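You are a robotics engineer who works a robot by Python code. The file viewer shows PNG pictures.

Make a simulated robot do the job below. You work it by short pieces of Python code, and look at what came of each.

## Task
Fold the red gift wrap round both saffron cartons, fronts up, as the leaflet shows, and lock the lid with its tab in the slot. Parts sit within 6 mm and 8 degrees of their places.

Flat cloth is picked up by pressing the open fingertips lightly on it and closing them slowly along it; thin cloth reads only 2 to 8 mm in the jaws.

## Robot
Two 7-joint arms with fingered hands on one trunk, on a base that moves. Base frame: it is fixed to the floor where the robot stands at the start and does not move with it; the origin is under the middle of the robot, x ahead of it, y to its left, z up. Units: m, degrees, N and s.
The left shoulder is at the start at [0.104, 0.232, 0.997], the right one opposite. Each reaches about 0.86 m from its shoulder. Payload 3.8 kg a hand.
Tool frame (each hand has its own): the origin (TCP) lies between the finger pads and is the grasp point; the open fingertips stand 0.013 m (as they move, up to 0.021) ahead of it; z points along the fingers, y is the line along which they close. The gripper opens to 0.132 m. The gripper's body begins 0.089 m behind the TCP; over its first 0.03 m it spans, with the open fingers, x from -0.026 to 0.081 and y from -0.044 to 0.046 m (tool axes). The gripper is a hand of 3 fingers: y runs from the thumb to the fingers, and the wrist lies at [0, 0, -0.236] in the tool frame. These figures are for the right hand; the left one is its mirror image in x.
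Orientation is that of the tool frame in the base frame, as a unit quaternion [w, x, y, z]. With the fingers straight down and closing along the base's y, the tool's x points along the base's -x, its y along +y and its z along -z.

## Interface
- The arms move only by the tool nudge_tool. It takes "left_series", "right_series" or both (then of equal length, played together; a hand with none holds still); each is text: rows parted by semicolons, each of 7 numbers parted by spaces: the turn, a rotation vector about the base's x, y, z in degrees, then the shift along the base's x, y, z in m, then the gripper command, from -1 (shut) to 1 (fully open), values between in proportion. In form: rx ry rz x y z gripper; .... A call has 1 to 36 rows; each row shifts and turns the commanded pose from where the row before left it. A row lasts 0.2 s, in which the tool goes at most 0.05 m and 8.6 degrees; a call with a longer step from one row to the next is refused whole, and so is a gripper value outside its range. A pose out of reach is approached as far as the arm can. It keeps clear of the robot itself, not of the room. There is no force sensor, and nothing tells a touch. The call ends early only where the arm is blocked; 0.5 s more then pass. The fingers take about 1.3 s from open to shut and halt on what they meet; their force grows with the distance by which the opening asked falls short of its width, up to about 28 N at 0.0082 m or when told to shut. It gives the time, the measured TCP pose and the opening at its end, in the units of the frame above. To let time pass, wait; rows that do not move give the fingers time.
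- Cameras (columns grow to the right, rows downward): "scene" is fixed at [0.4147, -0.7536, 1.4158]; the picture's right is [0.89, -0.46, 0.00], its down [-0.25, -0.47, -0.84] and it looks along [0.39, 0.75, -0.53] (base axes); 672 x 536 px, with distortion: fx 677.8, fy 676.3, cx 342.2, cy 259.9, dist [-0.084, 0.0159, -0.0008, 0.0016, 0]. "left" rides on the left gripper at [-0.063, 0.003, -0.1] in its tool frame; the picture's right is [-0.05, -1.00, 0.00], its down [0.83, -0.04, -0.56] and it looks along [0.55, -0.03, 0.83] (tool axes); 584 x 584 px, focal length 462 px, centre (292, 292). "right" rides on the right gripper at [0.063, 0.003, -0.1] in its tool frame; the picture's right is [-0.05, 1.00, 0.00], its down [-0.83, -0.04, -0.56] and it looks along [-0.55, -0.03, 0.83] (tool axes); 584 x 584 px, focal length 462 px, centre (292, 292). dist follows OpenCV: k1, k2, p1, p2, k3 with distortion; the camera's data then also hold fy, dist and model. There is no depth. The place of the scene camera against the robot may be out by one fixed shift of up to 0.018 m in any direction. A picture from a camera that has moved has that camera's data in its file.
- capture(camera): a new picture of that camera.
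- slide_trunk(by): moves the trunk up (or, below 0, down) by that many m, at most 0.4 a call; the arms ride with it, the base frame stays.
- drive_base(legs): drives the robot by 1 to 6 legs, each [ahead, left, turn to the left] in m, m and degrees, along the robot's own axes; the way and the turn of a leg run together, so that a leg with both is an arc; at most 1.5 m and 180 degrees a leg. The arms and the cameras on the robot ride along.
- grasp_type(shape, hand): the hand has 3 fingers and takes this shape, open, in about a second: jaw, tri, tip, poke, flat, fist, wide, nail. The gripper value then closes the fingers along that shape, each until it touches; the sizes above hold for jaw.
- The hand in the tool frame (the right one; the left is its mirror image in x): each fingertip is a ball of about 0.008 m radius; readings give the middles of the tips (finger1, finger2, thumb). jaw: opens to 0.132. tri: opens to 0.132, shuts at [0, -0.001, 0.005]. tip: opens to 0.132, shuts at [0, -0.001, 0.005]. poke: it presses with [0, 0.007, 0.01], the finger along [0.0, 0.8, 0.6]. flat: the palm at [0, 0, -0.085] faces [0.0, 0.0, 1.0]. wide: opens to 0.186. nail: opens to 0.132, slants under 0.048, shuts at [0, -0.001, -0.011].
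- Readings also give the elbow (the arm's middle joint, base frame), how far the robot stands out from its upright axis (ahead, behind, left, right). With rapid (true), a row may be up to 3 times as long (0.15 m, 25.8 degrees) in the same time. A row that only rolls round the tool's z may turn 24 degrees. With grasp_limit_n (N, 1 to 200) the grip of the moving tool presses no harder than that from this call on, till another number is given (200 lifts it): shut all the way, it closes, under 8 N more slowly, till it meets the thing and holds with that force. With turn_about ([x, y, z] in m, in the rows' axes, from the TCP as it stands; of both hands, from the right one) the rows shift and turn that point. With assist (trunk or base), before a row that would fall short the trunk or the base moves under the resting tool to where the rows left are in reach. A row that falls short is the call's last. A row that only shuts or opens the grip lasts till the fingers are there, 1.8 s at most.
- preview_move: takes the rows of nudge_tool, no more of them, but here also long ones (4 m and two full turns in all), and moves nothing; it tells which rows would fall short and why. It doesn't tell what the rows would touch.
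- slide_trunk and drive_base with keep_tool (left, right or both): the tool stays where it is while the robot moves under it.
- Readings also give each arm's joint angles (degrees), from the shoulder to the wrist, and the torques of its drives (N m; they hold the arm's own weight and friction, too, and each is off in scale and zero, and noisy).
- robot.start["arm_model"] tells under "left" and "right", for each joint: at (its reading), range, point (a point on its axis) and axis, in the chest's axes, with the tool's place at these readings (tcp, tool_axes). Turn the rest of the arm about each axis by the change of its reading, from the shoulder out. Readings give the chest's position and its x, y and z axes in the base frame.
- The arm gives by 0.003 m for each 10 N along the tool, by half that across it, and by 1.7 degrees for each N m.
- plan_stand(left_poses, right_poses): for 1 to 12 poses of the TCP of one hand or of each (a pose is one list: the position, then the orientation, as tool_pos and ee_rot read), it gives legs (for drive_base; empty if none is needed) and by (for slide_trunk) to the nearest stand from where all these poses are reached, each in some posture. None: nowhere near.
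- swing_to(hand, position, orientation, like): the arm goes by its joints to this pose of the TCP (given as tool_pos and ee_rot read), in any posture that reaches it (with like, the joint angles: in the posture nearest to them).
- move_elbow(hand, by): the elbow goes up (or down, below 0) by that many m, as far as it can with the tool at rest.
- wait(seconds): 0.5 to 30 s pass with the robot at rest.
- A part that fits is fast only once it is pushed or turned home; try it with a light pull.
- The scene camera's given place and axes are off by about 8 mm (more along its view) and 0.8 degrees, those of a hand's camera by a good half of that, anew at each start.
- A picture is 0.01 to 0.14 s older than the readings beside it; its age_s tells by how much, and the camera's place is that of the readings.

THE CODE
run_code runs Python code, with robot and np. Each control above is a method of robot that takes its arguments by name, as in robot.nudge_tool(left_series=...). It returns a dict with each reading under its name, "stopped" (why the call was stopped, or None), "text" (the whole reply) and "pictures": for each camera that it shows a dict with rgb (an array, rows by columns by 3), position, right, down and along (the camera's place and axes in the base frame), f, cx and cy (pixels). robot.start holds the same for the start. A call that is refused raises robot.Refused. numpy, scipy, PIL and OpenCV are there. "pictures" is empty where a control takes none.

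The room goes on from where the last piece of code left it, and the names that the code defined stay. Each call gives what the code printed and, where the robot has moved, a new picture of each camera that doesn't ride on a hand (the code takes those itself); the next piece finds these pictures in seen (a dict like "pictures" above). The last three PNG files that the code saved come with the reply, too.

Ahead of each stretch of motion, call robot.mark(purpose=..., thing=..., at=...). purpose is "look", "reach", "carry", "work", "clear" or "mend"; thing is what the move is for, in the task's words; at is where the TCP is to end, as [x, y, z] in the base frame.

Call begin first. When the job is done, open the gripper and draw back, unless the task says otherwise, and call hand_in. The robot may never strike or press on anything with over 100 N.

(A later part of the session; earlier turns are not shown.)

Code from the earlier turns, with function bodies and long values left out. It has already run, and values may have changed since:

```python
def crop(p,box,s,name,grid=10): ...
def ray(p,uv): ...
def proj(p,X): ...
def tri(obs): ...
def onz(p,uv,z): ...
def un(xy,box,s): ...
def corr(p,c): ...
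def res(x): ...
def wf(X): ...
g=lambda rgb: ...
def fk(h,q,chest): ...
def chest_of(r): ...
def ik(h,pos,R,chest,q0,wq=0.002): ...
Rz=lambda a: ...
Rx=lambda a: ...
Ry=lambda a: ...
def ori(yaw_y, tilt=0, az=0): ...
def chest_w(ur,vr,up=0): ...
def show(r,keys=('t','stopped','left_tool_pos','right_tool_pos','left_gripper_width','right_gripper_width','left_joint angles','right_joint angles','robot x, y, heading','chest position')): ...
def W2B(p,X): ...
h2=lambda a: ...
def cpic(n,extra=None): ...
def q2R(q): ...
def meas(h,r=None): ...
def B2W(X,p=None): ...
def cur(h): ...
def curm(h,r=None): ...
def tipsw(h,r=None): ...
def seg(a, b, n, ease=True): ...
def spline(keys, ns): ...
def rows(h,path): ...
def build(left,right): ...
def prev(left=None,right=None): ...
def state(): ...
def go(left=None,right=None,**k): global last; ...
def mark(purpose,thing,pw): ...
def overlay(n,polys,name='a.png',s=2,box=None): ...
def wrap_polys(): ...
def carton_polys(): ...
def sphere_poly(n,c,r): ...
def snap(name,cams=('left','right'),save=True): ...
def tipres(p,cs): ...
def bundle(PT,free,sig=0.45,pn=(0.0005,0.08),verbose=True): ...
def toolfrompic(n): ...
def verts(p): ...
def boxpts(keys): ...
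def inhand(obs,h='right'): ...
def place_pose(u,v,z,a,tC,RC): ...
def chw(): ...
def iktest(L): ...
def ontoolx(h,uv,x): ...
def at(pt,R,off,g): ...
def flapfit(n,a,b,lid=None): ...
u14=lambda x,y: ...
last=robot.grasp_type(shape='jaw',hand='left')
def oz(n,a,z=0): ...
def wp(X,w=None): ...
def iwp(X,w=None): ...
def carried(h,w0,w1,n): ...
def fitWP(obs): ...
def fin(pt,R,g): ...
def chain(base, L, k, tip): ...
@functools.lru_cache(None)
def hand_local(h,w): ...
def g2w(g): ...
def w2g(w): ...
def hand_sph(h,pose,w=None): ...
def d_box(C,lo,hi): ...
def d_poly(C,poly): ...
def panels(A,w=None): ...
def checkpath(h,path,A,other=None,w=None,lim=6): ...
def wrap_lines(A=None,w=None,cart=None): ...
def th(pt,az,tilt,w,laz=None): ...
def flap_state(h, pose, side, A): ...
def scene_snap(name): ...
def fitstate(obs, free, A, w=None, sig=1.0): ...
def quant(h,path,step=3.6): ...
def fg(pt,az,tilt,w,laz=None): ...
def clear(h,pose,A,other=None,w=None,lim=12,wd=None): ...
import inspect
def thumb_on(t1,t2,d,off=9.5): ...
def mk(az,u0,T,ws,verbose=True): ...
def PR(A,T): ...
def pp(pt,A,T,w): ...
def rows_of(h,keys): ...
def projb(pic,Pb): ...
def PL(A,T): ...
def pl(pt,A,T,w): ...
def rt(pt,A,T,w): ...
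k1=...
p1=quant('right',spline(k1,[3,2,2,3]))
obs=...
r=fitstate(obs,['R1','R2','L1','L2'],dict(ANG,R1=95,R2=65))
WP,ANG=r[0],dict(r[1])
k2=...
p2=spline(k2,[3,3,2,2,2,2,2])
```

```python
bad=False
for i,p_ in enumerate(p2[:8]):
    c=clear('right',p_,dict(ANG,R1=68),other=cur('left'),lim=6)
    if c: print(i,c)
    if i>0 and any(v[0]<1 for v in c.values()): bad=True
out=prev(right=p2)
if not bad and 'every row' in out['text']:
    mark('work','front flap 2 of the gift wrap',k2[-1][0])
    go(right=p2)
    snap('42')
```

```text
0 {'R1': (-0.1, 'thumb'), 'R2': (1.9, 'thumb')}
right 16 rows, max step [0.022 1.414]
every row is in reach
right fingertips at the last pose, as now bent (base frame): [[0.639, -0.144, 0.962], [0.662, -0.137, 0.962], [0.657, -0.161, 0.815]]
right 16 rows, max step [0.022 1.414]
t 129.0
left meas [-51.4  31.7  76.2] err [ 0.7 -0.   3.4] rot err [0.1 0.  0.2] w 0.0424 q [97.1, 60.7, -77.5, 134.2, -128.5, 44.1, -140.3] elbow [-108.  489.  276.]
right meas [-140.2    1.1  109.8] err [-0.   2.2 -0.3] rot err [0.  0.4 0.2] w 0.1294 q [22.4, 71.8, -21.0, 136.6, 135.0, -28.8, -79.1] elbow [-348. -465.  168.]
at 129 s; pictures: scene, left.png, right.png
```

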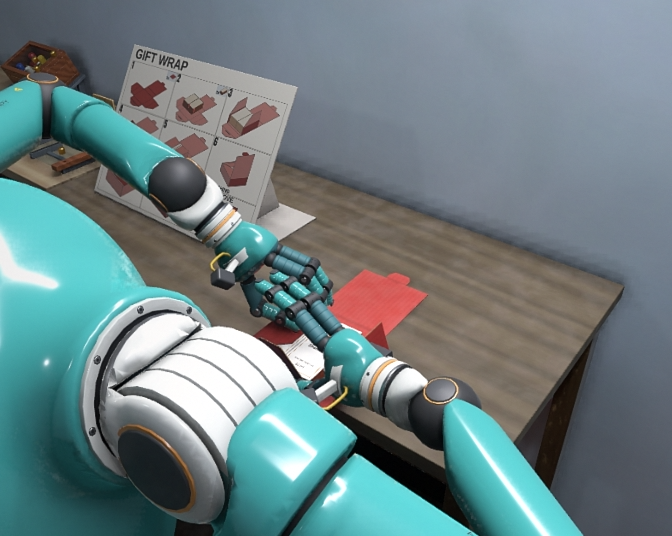

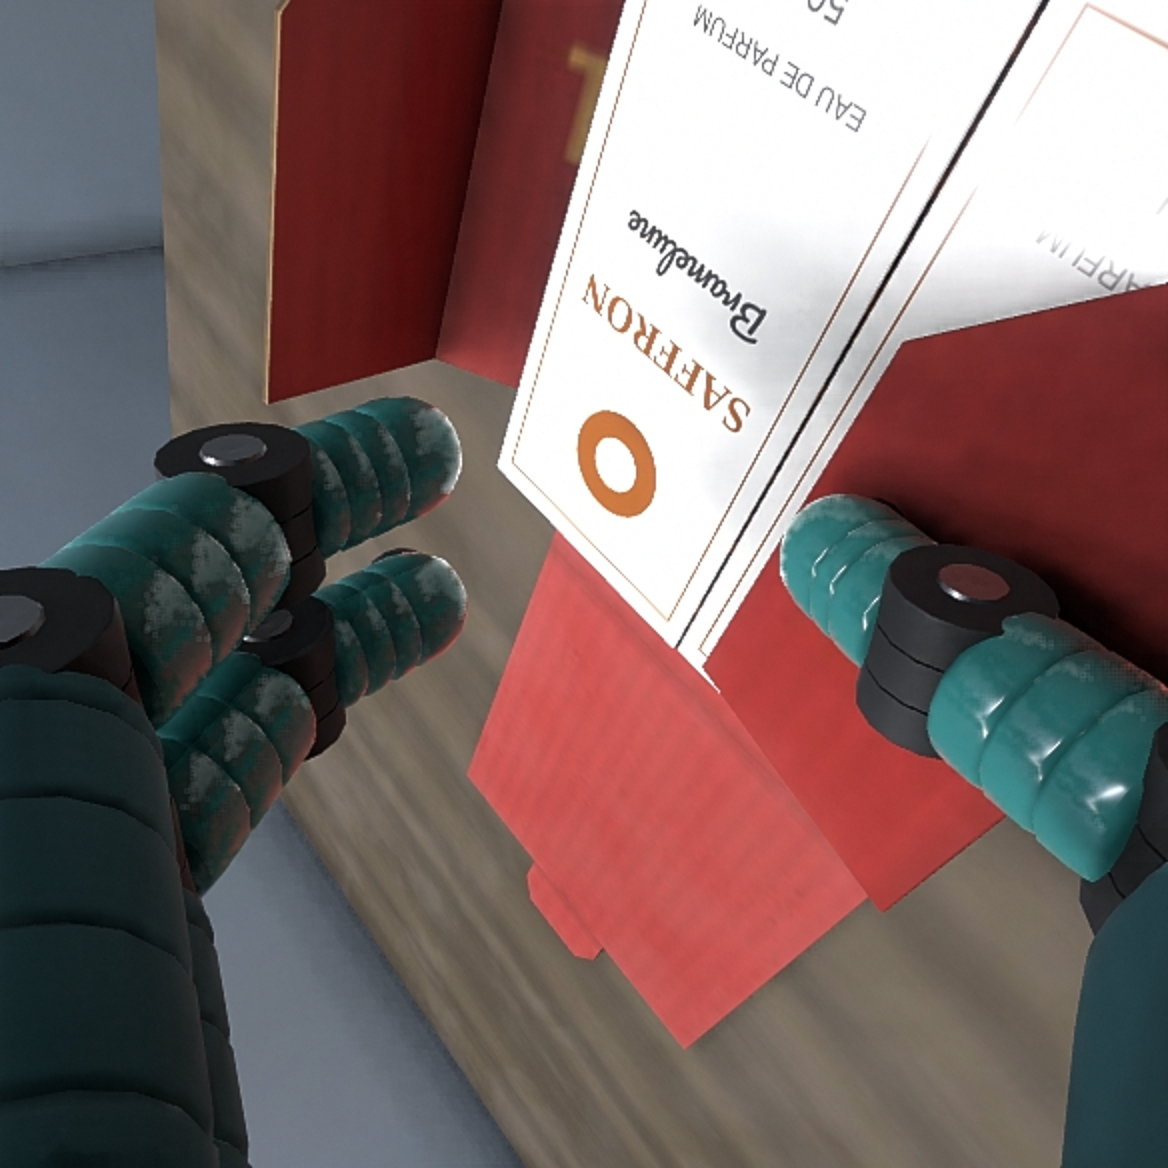

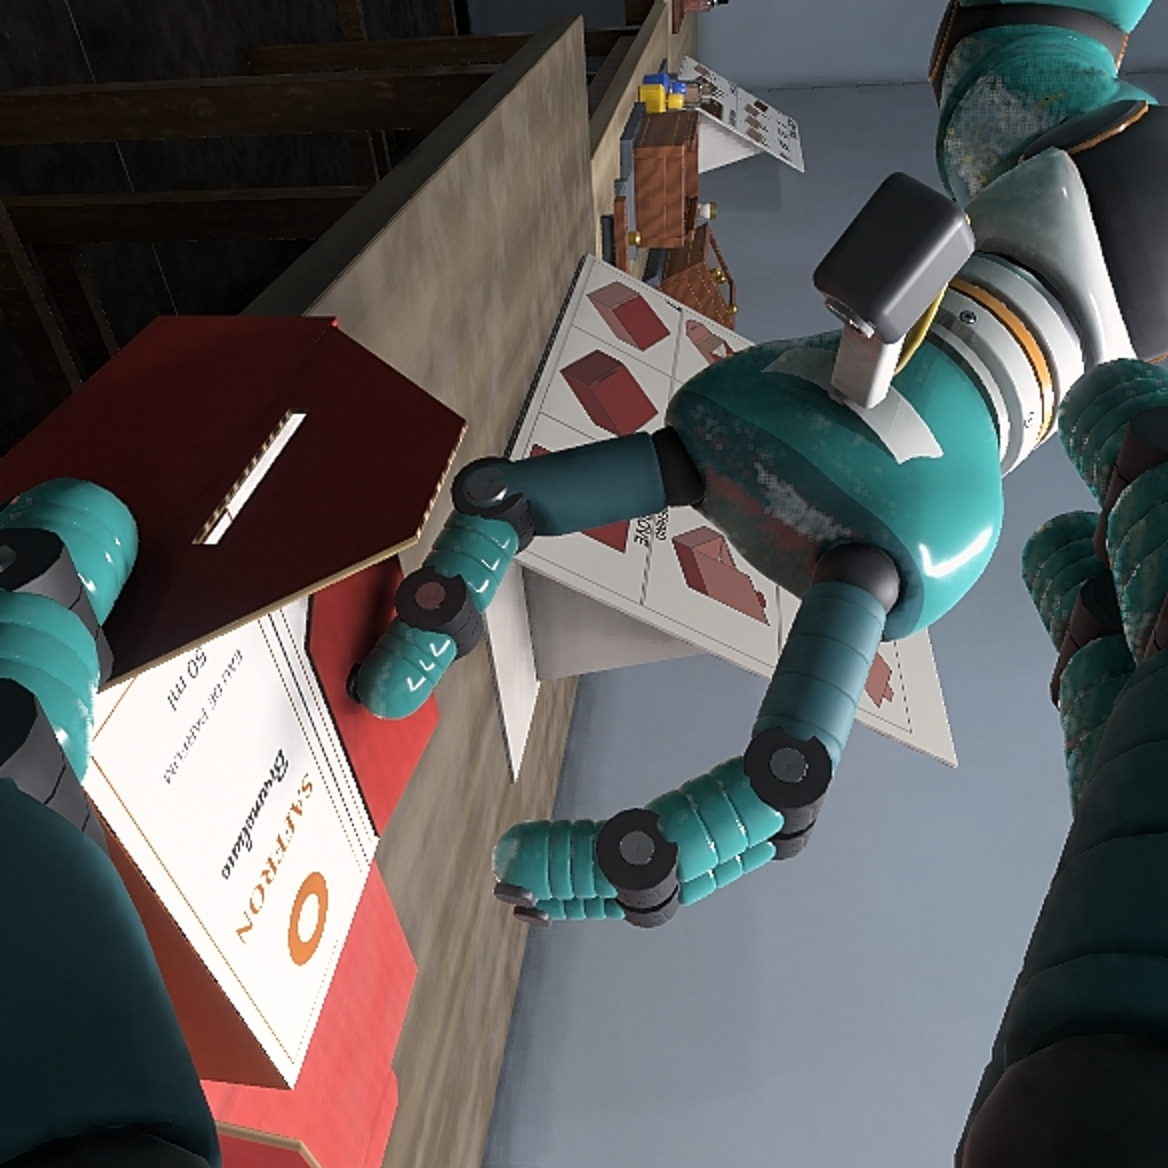

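```python
obs=[('right42','F1',1,(152,318)),('right42','F1',2,(334,318)),('right42','F2',2,(466,420)),('right42','F2',3,(418,539)),('right42','B2',2,(417,968)),
     ('left42','R2',2,(267,403)),('left42','R2',1,(436,358)),('left42','R2',3,(278,10)),('left42','L2',3,(903,342)),('left42','L2',2,(704,668)),('left42','L2',1,(885,912)),('left42','B2',2,(686,1048)),('left42','B2',3,(467,774))]
r=fitstate(obs,['R1','R2','L1','L2','F1','F2'],dict(ANG,R1=35,R2=62,F1=90,F2=2))
WP,ANG=r[0],dict(r[1]); y=WP[2]
print([np.round(iwp(t),1) for t in tipsw('right')],[np.round(iwp(t),1) for t in tipsw('left')])
overlay('left42',wrap_lines(ANG),'a.png',s=2)
overlay('right42',wrap_lines(ANG),'b.png',s=2)
```

```text
WP [-67.9  24.7   1.6] {'R1': 37.3, 'R2': 63.8, 'L1': 90.1, 'L2': 91.7, 'F1': 90.3, 'F2': -0.9} res [ 0.7  0.3  0.3 -0.1  1.2 -0.6 -1.3  0.7 -1.5 -0.5 -0.4 -0.2 -1.6 -0.3  0.4 -0.1  1.   0.  -0.6  0.9 -1.1 -0.5  1.1  0.3  1.5 -0.3]
[array([-81.6,  -4.1, 181.6]), array([-59. ,  -7.3, 181.7]), array([-74.1, -28.2,  36.3])] [array([ 14. , -20.4,  93.2]), array([ 35.4, -11.5,  93.2]), array([10.6, 23.8, 51.9])]
at 129 s; pictures: a.png, b.png
```

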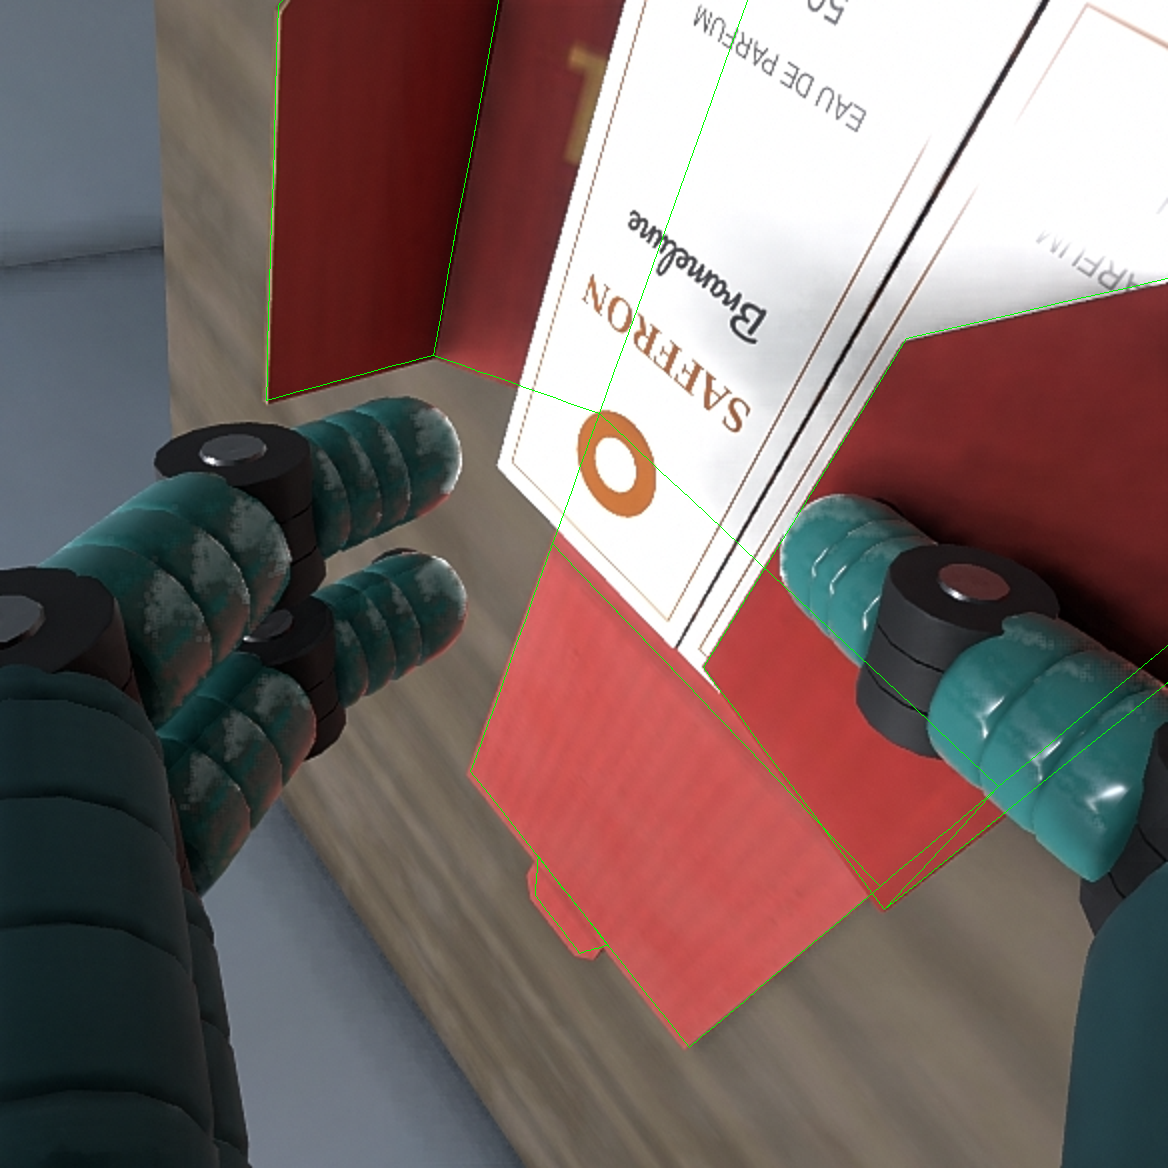

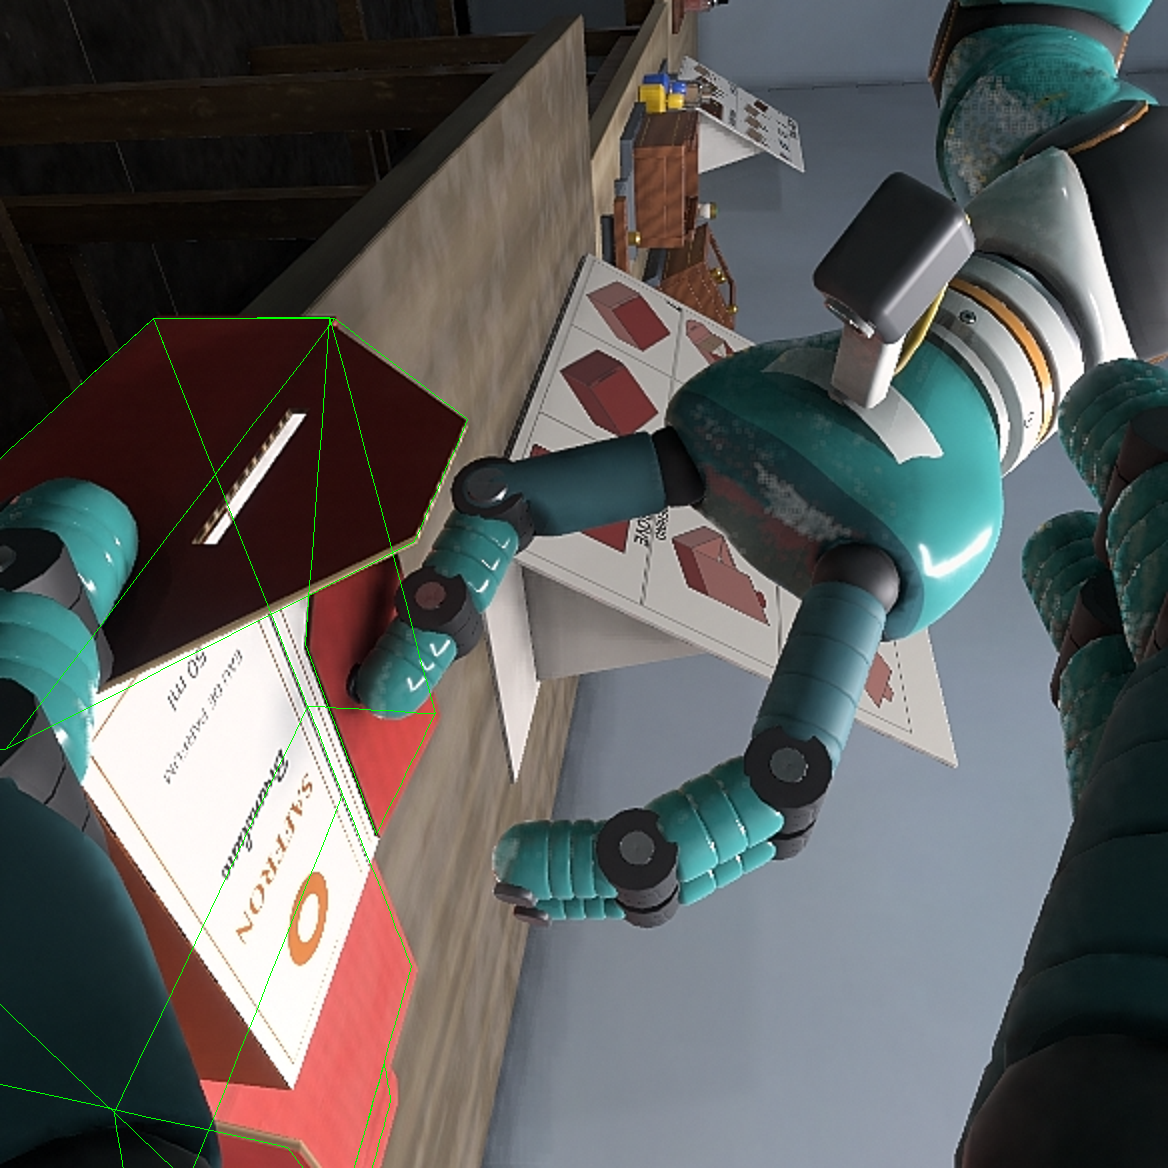

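```python
def on_front(t1,t2,d,off=9.5):
    ph=np.radians(t1+t2); C=np.array([-65.7-43.3*np.cos(np.radians(t1)),43.3*np.sin(np.radians(t1))])
    return C+d*np.array([-np.cos(ph),np.sin(ph)])+off*np.array([-np.sin(ph),-np.cos(ph)])
stf=[(88,5,10),(89,30,13),(90,55,13.5),(90,75,13.5),(90,92,13.5)]
k3=[cur('right')]
for (t1,t2,d),T,A in zip(stf,(81,80,78,77,76),(83,84,85,86,86)):
    p=on_front(t1,t2,d,9.5+t2/90); k3.append(rt([p[0],-28,p[1]],A,T,130)); print(np.round(p,1),clear('right',k3[-1],dict(ANG,F1=t1,F2=t2),other=cur('left'),lim=15))
p3=spline(k3,[2,1,1,1,2])
out=prev(right=p3+[rt([-62,-28,42],86,76,130)])
# later left poses
def lh(pt,az,T,laz,w): return (wp(pt),ori(az+y,T,laz+y),w2g(w))
LL=[('lid edge',th([135,82,11],-70+y,58,60)),('lid up',th([80,45,100],-75+y,62,130)),('hold40',lh([5,0,52],-88,40,0,42)),('hold40b',lh([5,0,52],-80,40,-10,42)),('hold55',lh([5,0,52],-88,55,0,42)),('clamp',lh([0,45,24],0,70,-90,130))]
iktest([('left',n,k[0],k[1]) for n,k in LL])
RR=[('tab az0',(wp([225,0,12]),ori(0,0,0))),('tab az180',(wp([225,0,12]),ori(180,0,0))),('lid',rt([90,-40,90],90,65,130)[:2]),('lidlow',rt([10,-35,58],90,65,130)[:2])]
iktest([('right',n,k[0],k[1]) for n,k in RR])
```

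```text
[-76.2  53.8] {'F1': (5.0, 'thumb'), 'F2': (0.7, 'thumb')}
[-68.8  59.4] {'F1': (7.5, 'thumb'), 'F2': (1.0, 'thumb')}
[-60.4  59.3] {'cartons': (13.2, 'thumb'), 'F1': (8.1, 'thumb'), 'F2': (1.3, 'thumb')}
[-55.3  56.8] {'cartons': (10.2, 'thumb'), 'F1': (8.3, 'thumb'), 'F2': (1.6, 'thumb')}
[-51.8  53.3] {'cartons': (6.7, 'thumb'), 'F1': (8.4, 'thumb'), 'F2': (1.8, 'thumb')}
right 8 rows, max step [0.015 2.236]
every row is in reach
right fingertips at the last pose, as now bent (base frame): [[0.642, -0.124, 0.964], [0.664, -0.116, 0.964], [0.667, -0.154, 0.822]]
left lid edge [ 108.   68. -104.  112. -131.    1. -144.] 0.0 0.0 [-120.  507.  328.]
left lid up [ 103.   71.  -78.  124. -102.   19. -168.] 0.0 0.0 [-133.  522.  326.]
left hold40 [ 125.   22.  -97.  125. -124.   95. -131.] 0.0 0.0 [-60. 246. 353.]
left hold40b [ 120.   26.  -95.  130. -132.   95. -124.] 0.0 0.0 [-53. 280. 330.]
left hold55 [ 126.   12. -105.  126. -133.  107. -120.] 0.0 0.0 [-71. 198. 340.]
left clamp [  52.   60.  -48.  120.  -72.   30. -147.] 0.0 0.0 [-228.  547.  133.]
right tab az0 [103.  29. -66.  58.  79. -90.  49.] 0.0 0.0 [ -59. -176.  254.]
right tab az180 [ 106.   30.  -71.   58.   83.  -87. -130.] 0.0 0.0 [ -57. -177.  267.]
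right lid [ 69.  66. -35. 107. 124. -54. -54.] 0.0 0.0 [-183. -405.  209.]
right lidlow [ 57.  72. -34. 124. 120. -44. -51.] 0.0 0.0 [-229. -436.  207.]
at 129 s; pictures: scene
```

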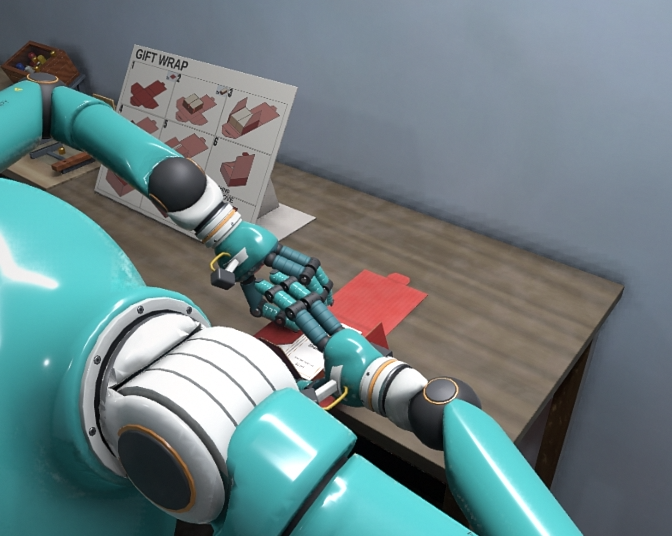

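```python
mark('work','front flap 2 of the gift wrap',k3[-1][0])
go(right=p3)
snap('43')
print([np.round(iwp(t),1) for t in tipsw('right')])
```

```text
right 7 rows, max step [0.01  2.236]
t 130.8
left meas [-51.8  31.7  76. ] err [ 0.4 -0.1  3.2] rot err [-0.2  0.   0.2] w 0.0412 q [97.1, 60.6, -77.5, 134.2, -128.5, 44.0, -140.3] elbow [-108.  489.  276.]
right meas [-118.     9.1  126.4] err [ 0.3 -0.2 -0. ] rot err [0.1 0.5 0.3] w 0.1306 q [37.3, 76.7, -27.2, 135.2, 131.4, -30.2, -66.9] elbow [-295. -465.  200.]
[array([-59.7,  10. , 196.2]), array([-36.9,   8.2, 196.3]), array([-51.5, -26.7,  54.6])]
at 131 s; pictures: scene, left.png, right.png
```

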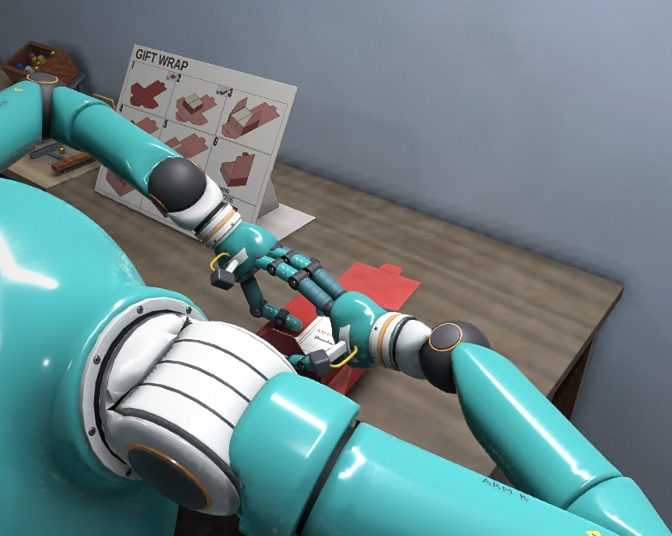

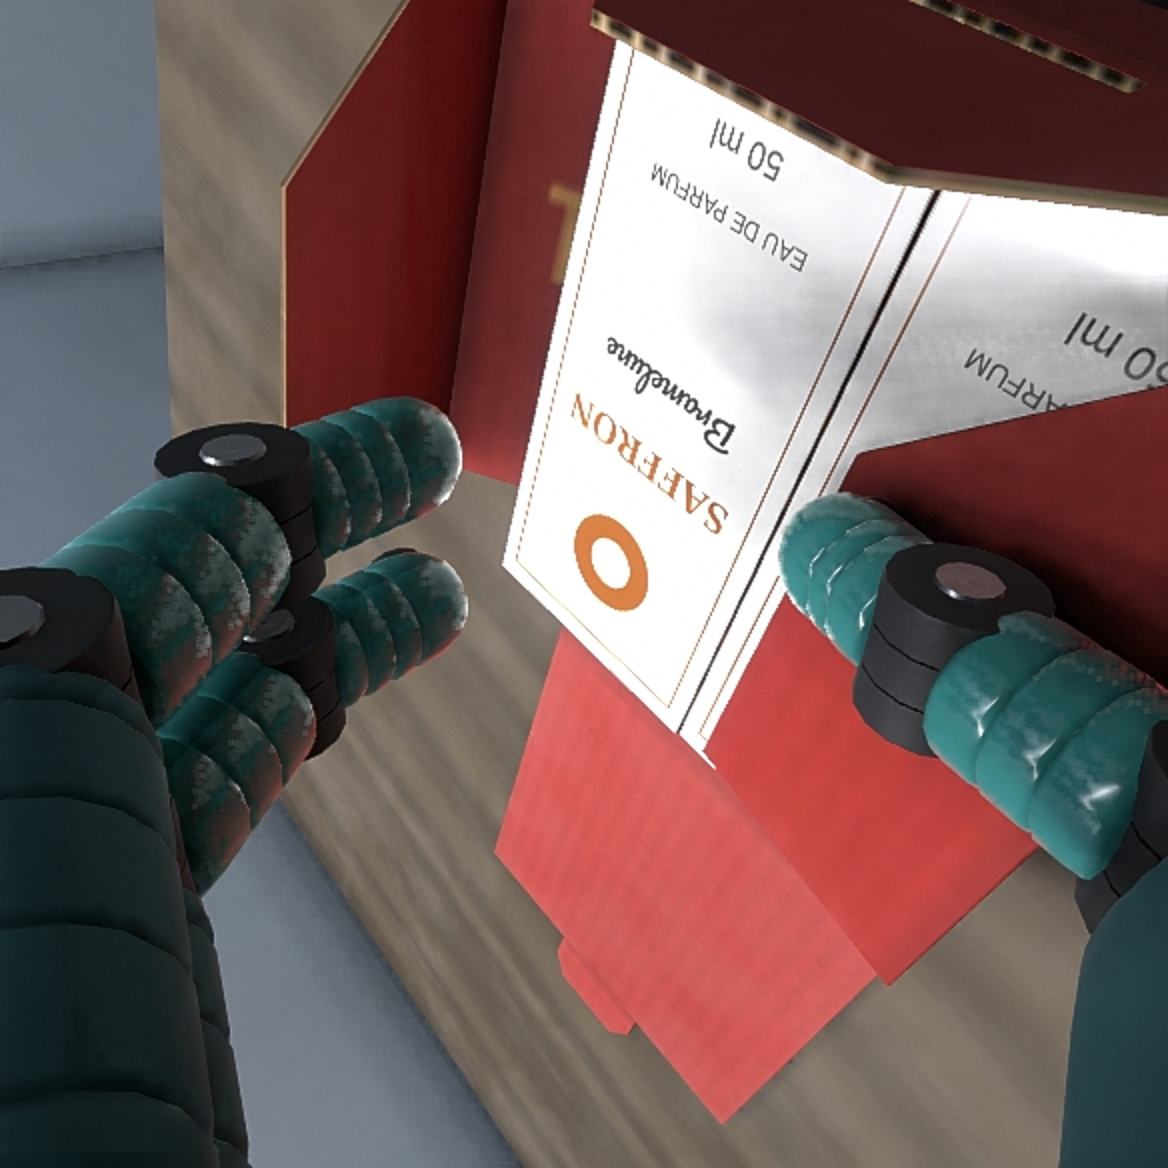

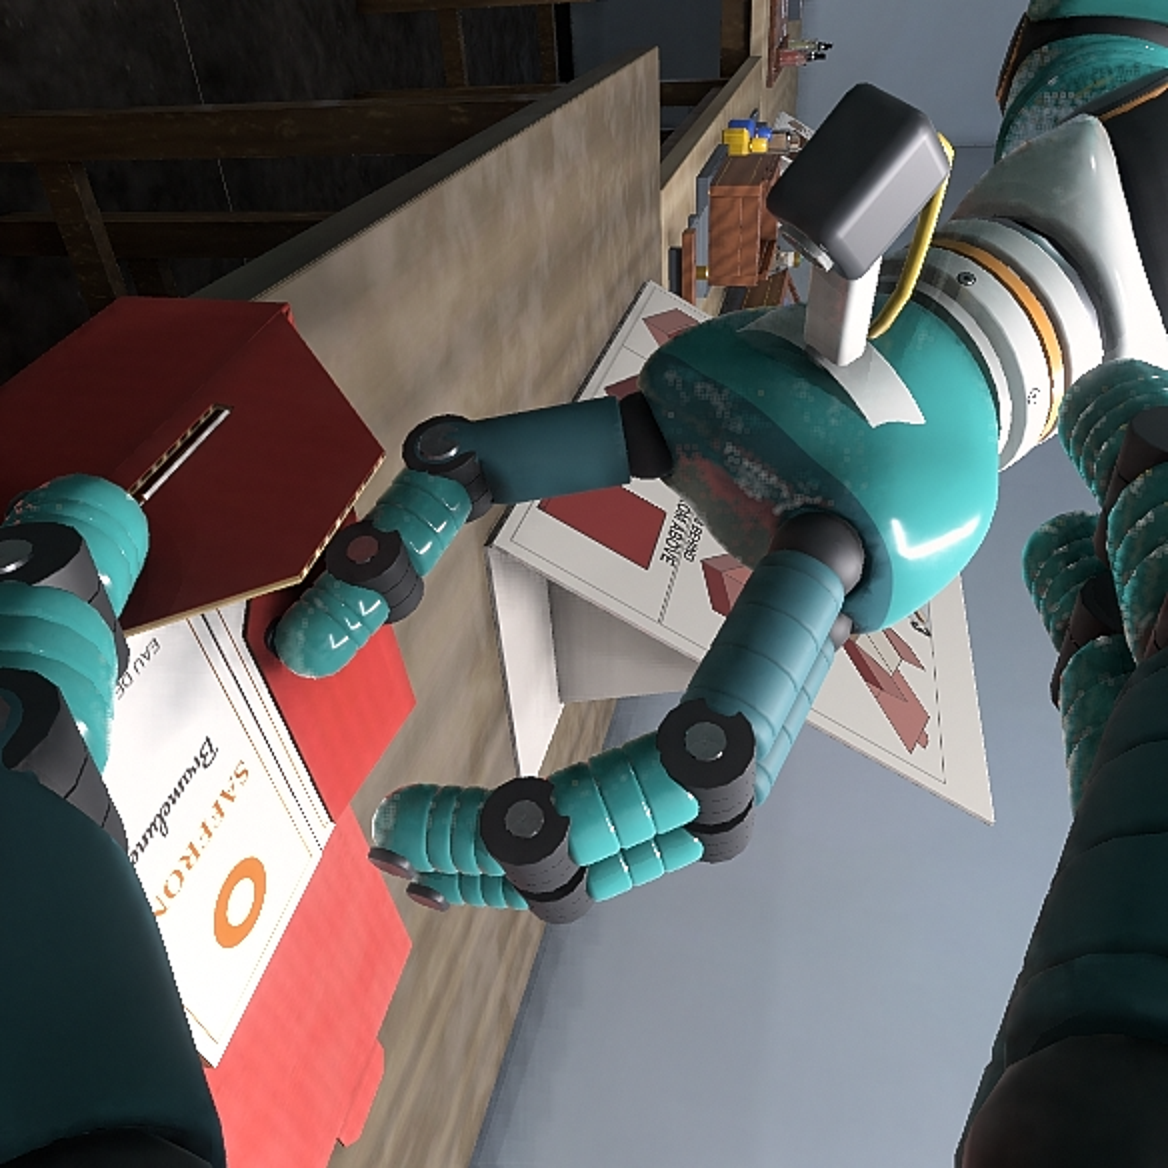

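```python
obs=[('right43','F1',1,(119,297)),('right43','F1',2,(288,304)),('right43','F2',2,(384,455)),('right43','F2',3,(302,579)),('right43','B2',2,(410,944)),('right43','L2',1,(415,705)),('right43','L2',2,(331,823)),
     ('left43','R2',3,(284,187)),('left43','F2',2,(890,172)),('left43','F2',3,(596,14)),('left43','L2',3,(856,454)),('left43','L2',2,(703,748)),('left43','L2',1,(889,986)),('left43','B2',2,(723,1123)),('left43','B2',3,(496,851))]
r=fitstate(obs,['R1','R2','L1','L2','F1','F2'],dict(ANG,F2=25))
WP,ANG=r[0],dict(r[1]); y=WP[2]
print([np.round(iwp(t),1) for t in tipsw('right')],[np.round(iwp(t),1) for t in tipsw('left')])
overlay('left43',wrap_lines(ANG),'a.png',s=2)
print(last['left_joint torques'],last['right_joint torques'])
```

```text
WP [-50.9  29.1   6.3] {'R1': 40.3, 'R2': 59.8, 'L1': 91.1, 'L2': 90.4, 'F1': 89.0, 'F2': 11.1} res [ 0.2  1.8  0.  -1.1  2.3 -1.8 -1.1  1.1 -1.3 -0.2 -1.4 -0.4  1.2  0.6  0.  -0.   1.7  1.4 -3.7 -0.9  2.  -0.2  0.   1.8 -0.8 -2.6  0.7  0.4  0.7 -0.4]
[array([-76.1,  12.3, 196.2]), array([-53.5,   8.6, 196.3]), array([-70.9, -24.9,  54.6])] [array([ -5.4, -23.9,  93.1]), array([ 16.6, -16.8,  93.1]), array([-5.3, 20.2, 51.6])]
[17.12, 4.23, 4.83, 0.46, -0.17, -0.48, 0.01] [4.32, 13.91, 3.42, 0.84, 0.0, 0.48, -0.14]
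at 131 s; pictures: a.png
```

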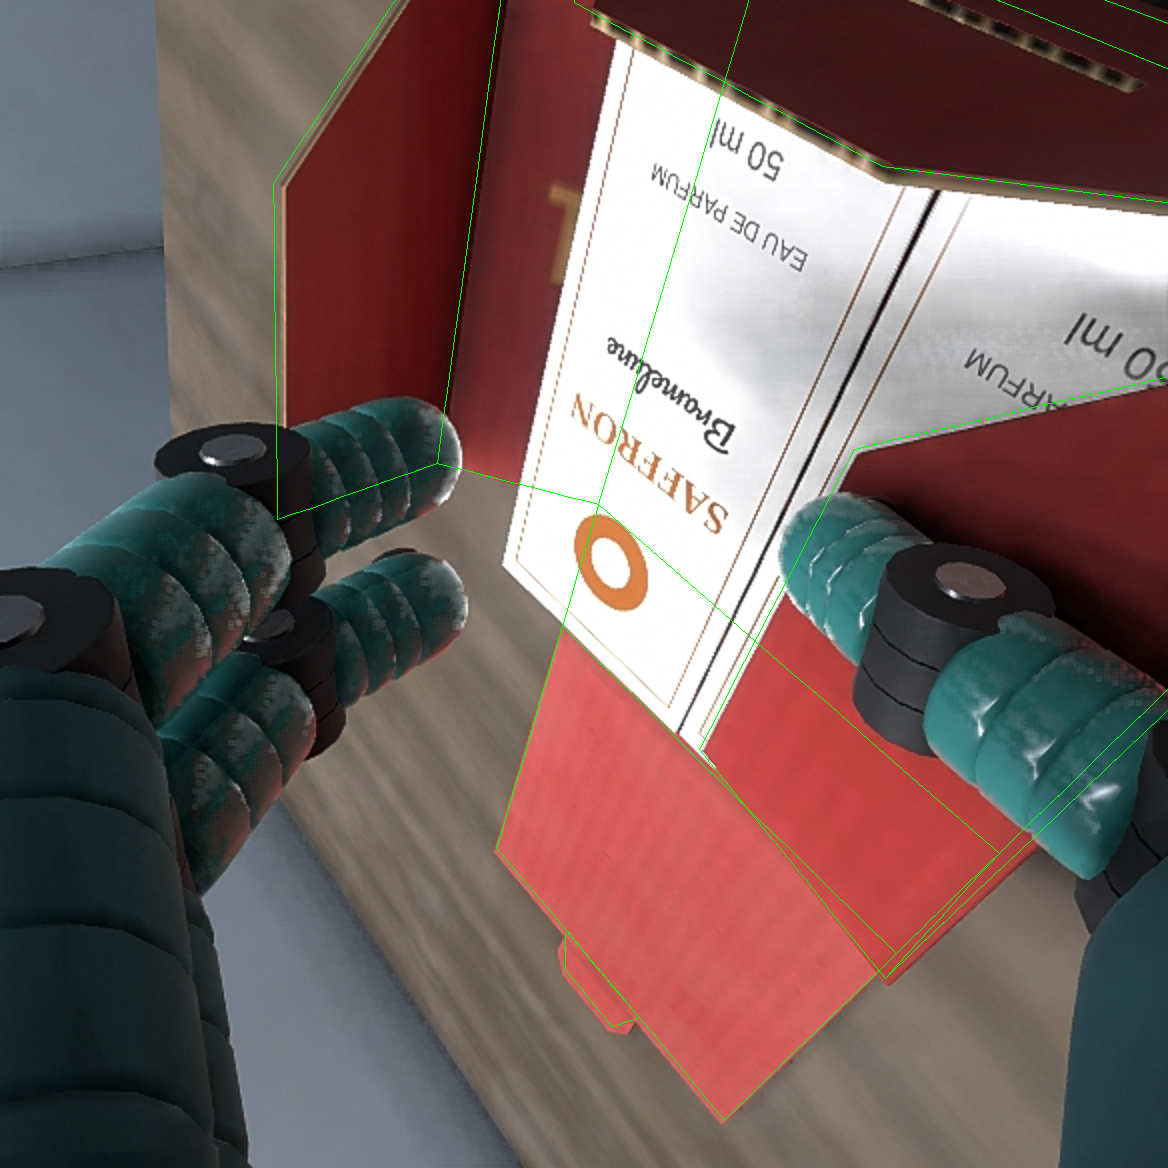

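```python
stf=[(85,15,28),(85,45,28),(78,75,28),(62,105,27)]
k4=[cur('right')]
for (t1,t2,d),T,A in zip(stf,(80,80,80,80),(82,82,82,82)):
    p=on_front(t1,t2,d,9.5); k4.append(rt([p[0],-19,p[1]],A,T,130)); print(np.round(p,1),clear('right',k4[-1],dict(ANG,F1=t1,F2=t2),other=cur('left'),lim=15))
p4=spline(k4,[3,2,2,2])
l0=cur('left'); l1=(l0[0]+[0,0,-3.5],l0[1],l0[2])
out=prev(right=p4)
if 'every row' in out['text']:
    mark('work','front flap 2 of the gift wrap',k4[-1][0])
    go(left=[l1]*len(p4),right=p4)
    snap('44')
    print([np.round(iwp(t),1) for t in tipsw('right')],[np.round(iwp(t),1) for t in tipsw('left')])
    print(last['left_joint torques'],last['right_joint torques'])
```

```text
[-74.   72.4] {'F2': (0.7, 'thumb')}
[-58.8  70.7] {'F2': (0.7, 'thumb')}
[-54.1  63.5] {'F2': (0.7, 'thumb')}
[-61.9  53.6] {'cartons': (8.0, 'thumb'), 'F2': (0.7, 'thumb')}
right 9 rows, max step [0.01  1.354]
every row is in reach
right fingertips at the last pose, as now bent (base frame): [[0.659, -0.118, 0.978], [0.681, -0.109, 0.978], [0.68, -0.137, 0.834]]
left 9 rows, max step [0.004 0.   ]
right 9 rows, max step [0.01  1.354]
t 133.1
left meas [-51.3  32.7  73.4] err [0.9 0.9 4.1] rot err [-0.  -0.2  0.2] w 0.0414 q [96.7, 60.7, -77.6, 134.2, -129.1, 43.8, -140.4] elbow [-109.  493.  276.]
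right meas [-109.2   13.2  127.6] err [0.8 0.8 0.2] rot err [ 0.  -0.1 -0.1] w 0.1305 q [36.1, 71.9, -26.2, 132.0, 133.9, -32.5, -72.1] elbow [-298. -457.  175.]
[array([-68.4,  10.7, 198.7]), array([-45.8,   7.1, 199. ]), array([-60.1, -15.7,  57.2])] [array([ -5. , -23. ,  90.4]), array([ 17.1, -15.9,  90.6]), array([-3.6, 20.1, 49.4])]
[14.09, 3.22, 3.14, 0.21, 0.0, 0.14, 0.06] [3.61, 13.7, 2.92, 1.12, 0.12, -0.1, -0.04]
at 133 s; pictures: scene, left.png, right.png
```

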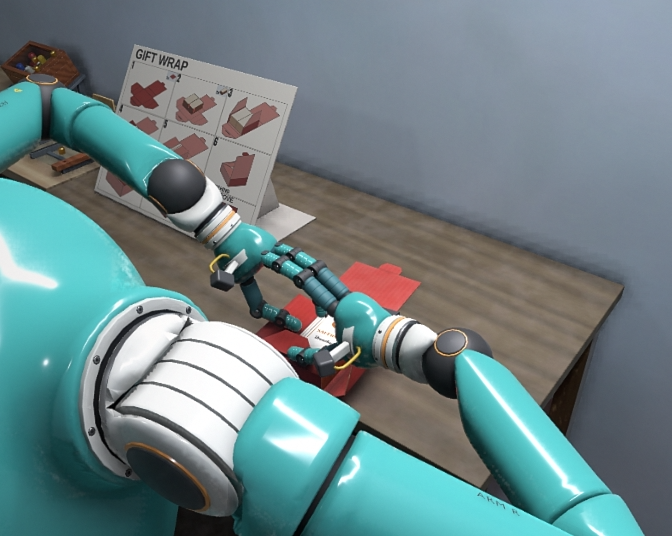

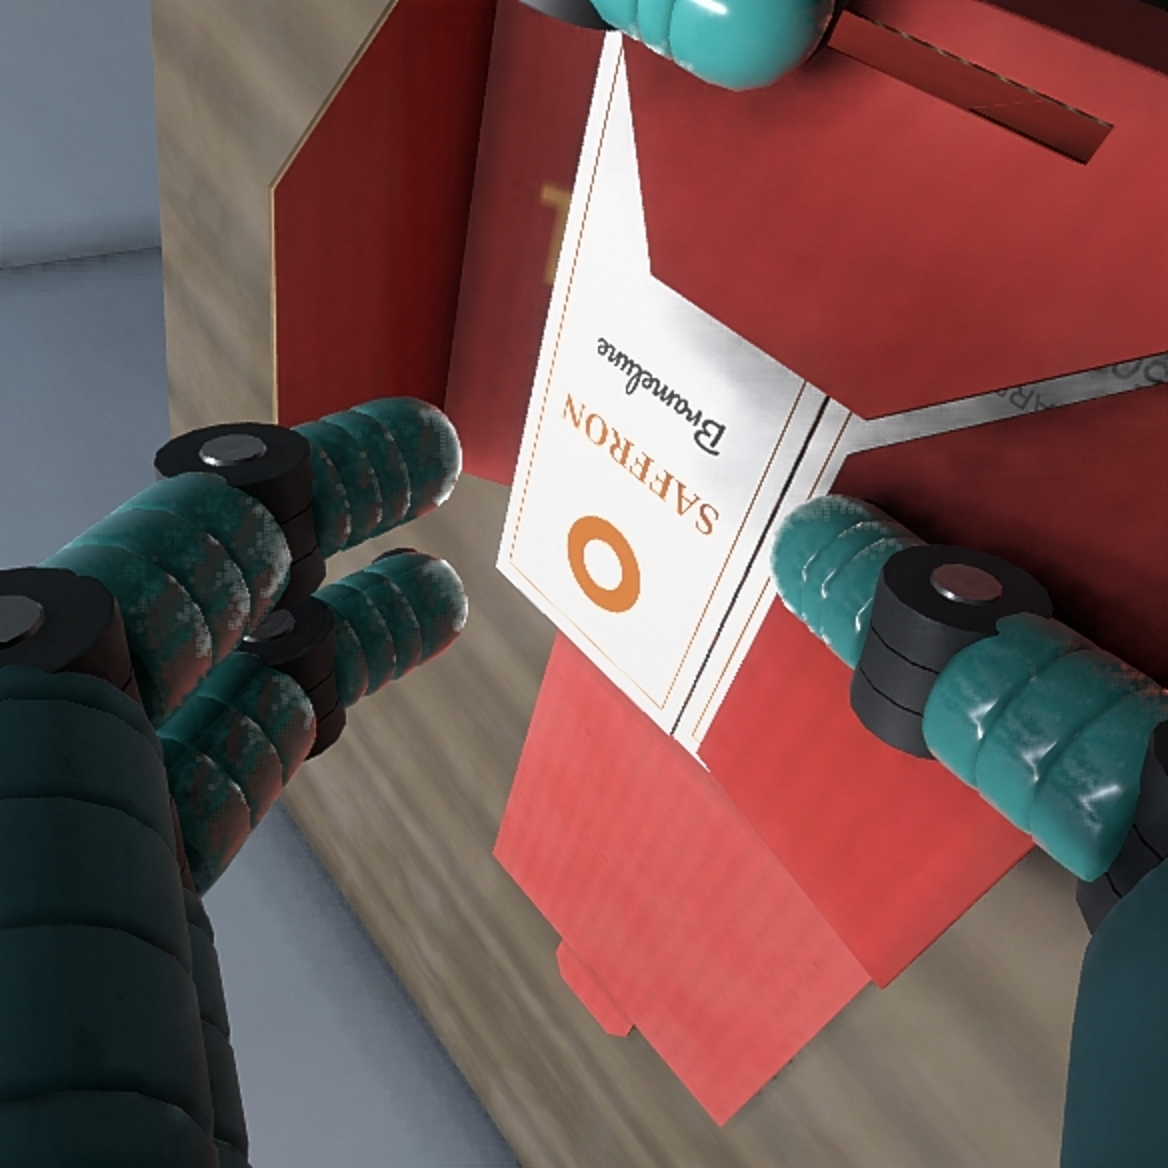

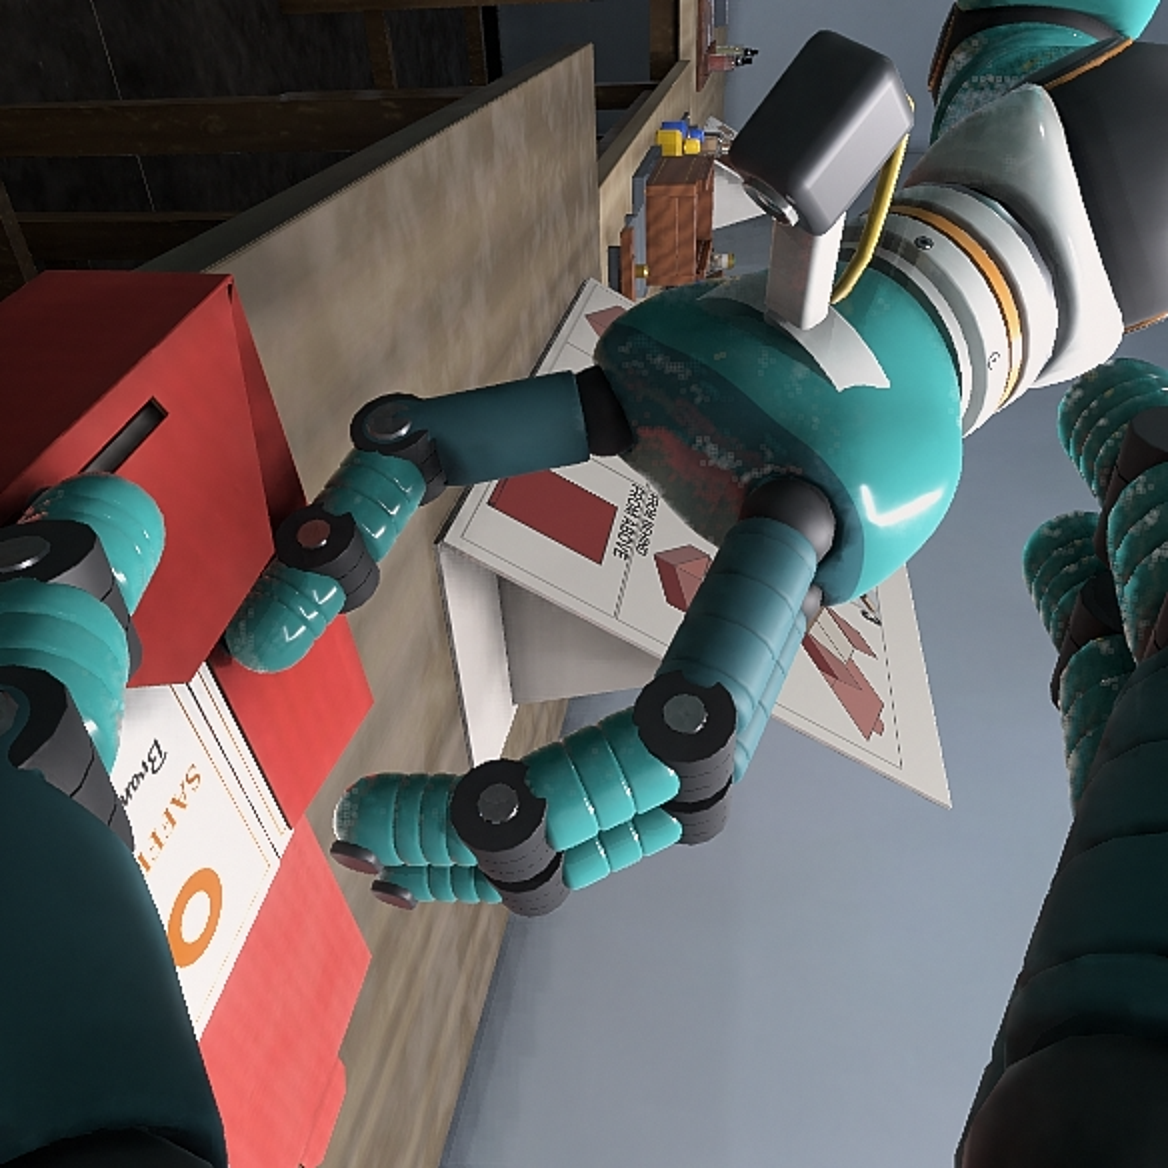

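```python
obs=[('right44','F1',1,(46,270)),('right44','F1',2,(231,274)),('right44','F2',2,(275,554)),('right44','F2',3,(189,684)),('right44','B2',2,(371,957)),('right44','L2',1,(373,701)),('right44','L2',2,(289,828)),
     ('left44','R2',3,(272,189)),('left44','F2',2,(866,420)),('left44','F2',3,(650,274)),('left44','L2',3,(846,453)),('left44','L2',2,(698,751)),('left44','L2',1,(885,989)),('left44','B2',2,(721,1127)),('left44','B2',3,(493,854))]
r=fitstate(obs,['R1','R2','L1','L2','F1','F2'],dict(ANG,F2=75))
WP,ANG=r[0],dict(r[1]); y=WP[2]
print([np.round(iwp(t),1) for t in tipsw('right')],[np.round(iwp(t),1) for t in tipsw('left')])
overlay('left44',wrap_lines(ANG),'a.png',s=2)
overlay('right44',wrap_lines(ANG),'b.png',s=2)
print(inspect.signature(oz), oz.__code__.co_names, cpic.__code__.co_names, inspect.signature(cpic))
```

```text
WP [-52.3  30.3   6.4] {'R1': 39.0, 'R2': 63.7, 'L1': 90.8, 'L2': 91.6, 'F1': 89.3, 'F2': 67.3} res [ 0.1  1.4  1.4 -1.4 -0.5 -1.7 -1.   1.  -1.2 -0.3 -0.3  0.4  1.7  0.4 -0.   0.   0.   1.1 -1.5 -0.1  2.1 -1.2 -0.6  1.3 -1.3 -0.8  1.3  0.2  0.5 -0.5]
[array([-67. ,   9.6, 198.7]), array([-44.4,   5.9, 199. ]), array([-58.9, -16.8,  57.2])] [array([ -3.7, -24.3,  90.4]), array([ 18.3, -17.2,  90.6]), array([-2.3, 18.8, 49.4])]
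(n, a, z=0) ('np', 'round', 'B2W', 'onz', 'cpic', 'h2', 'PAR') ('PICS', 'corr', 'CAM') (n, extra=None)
at 133 s; pictures: a.png, b.png
```

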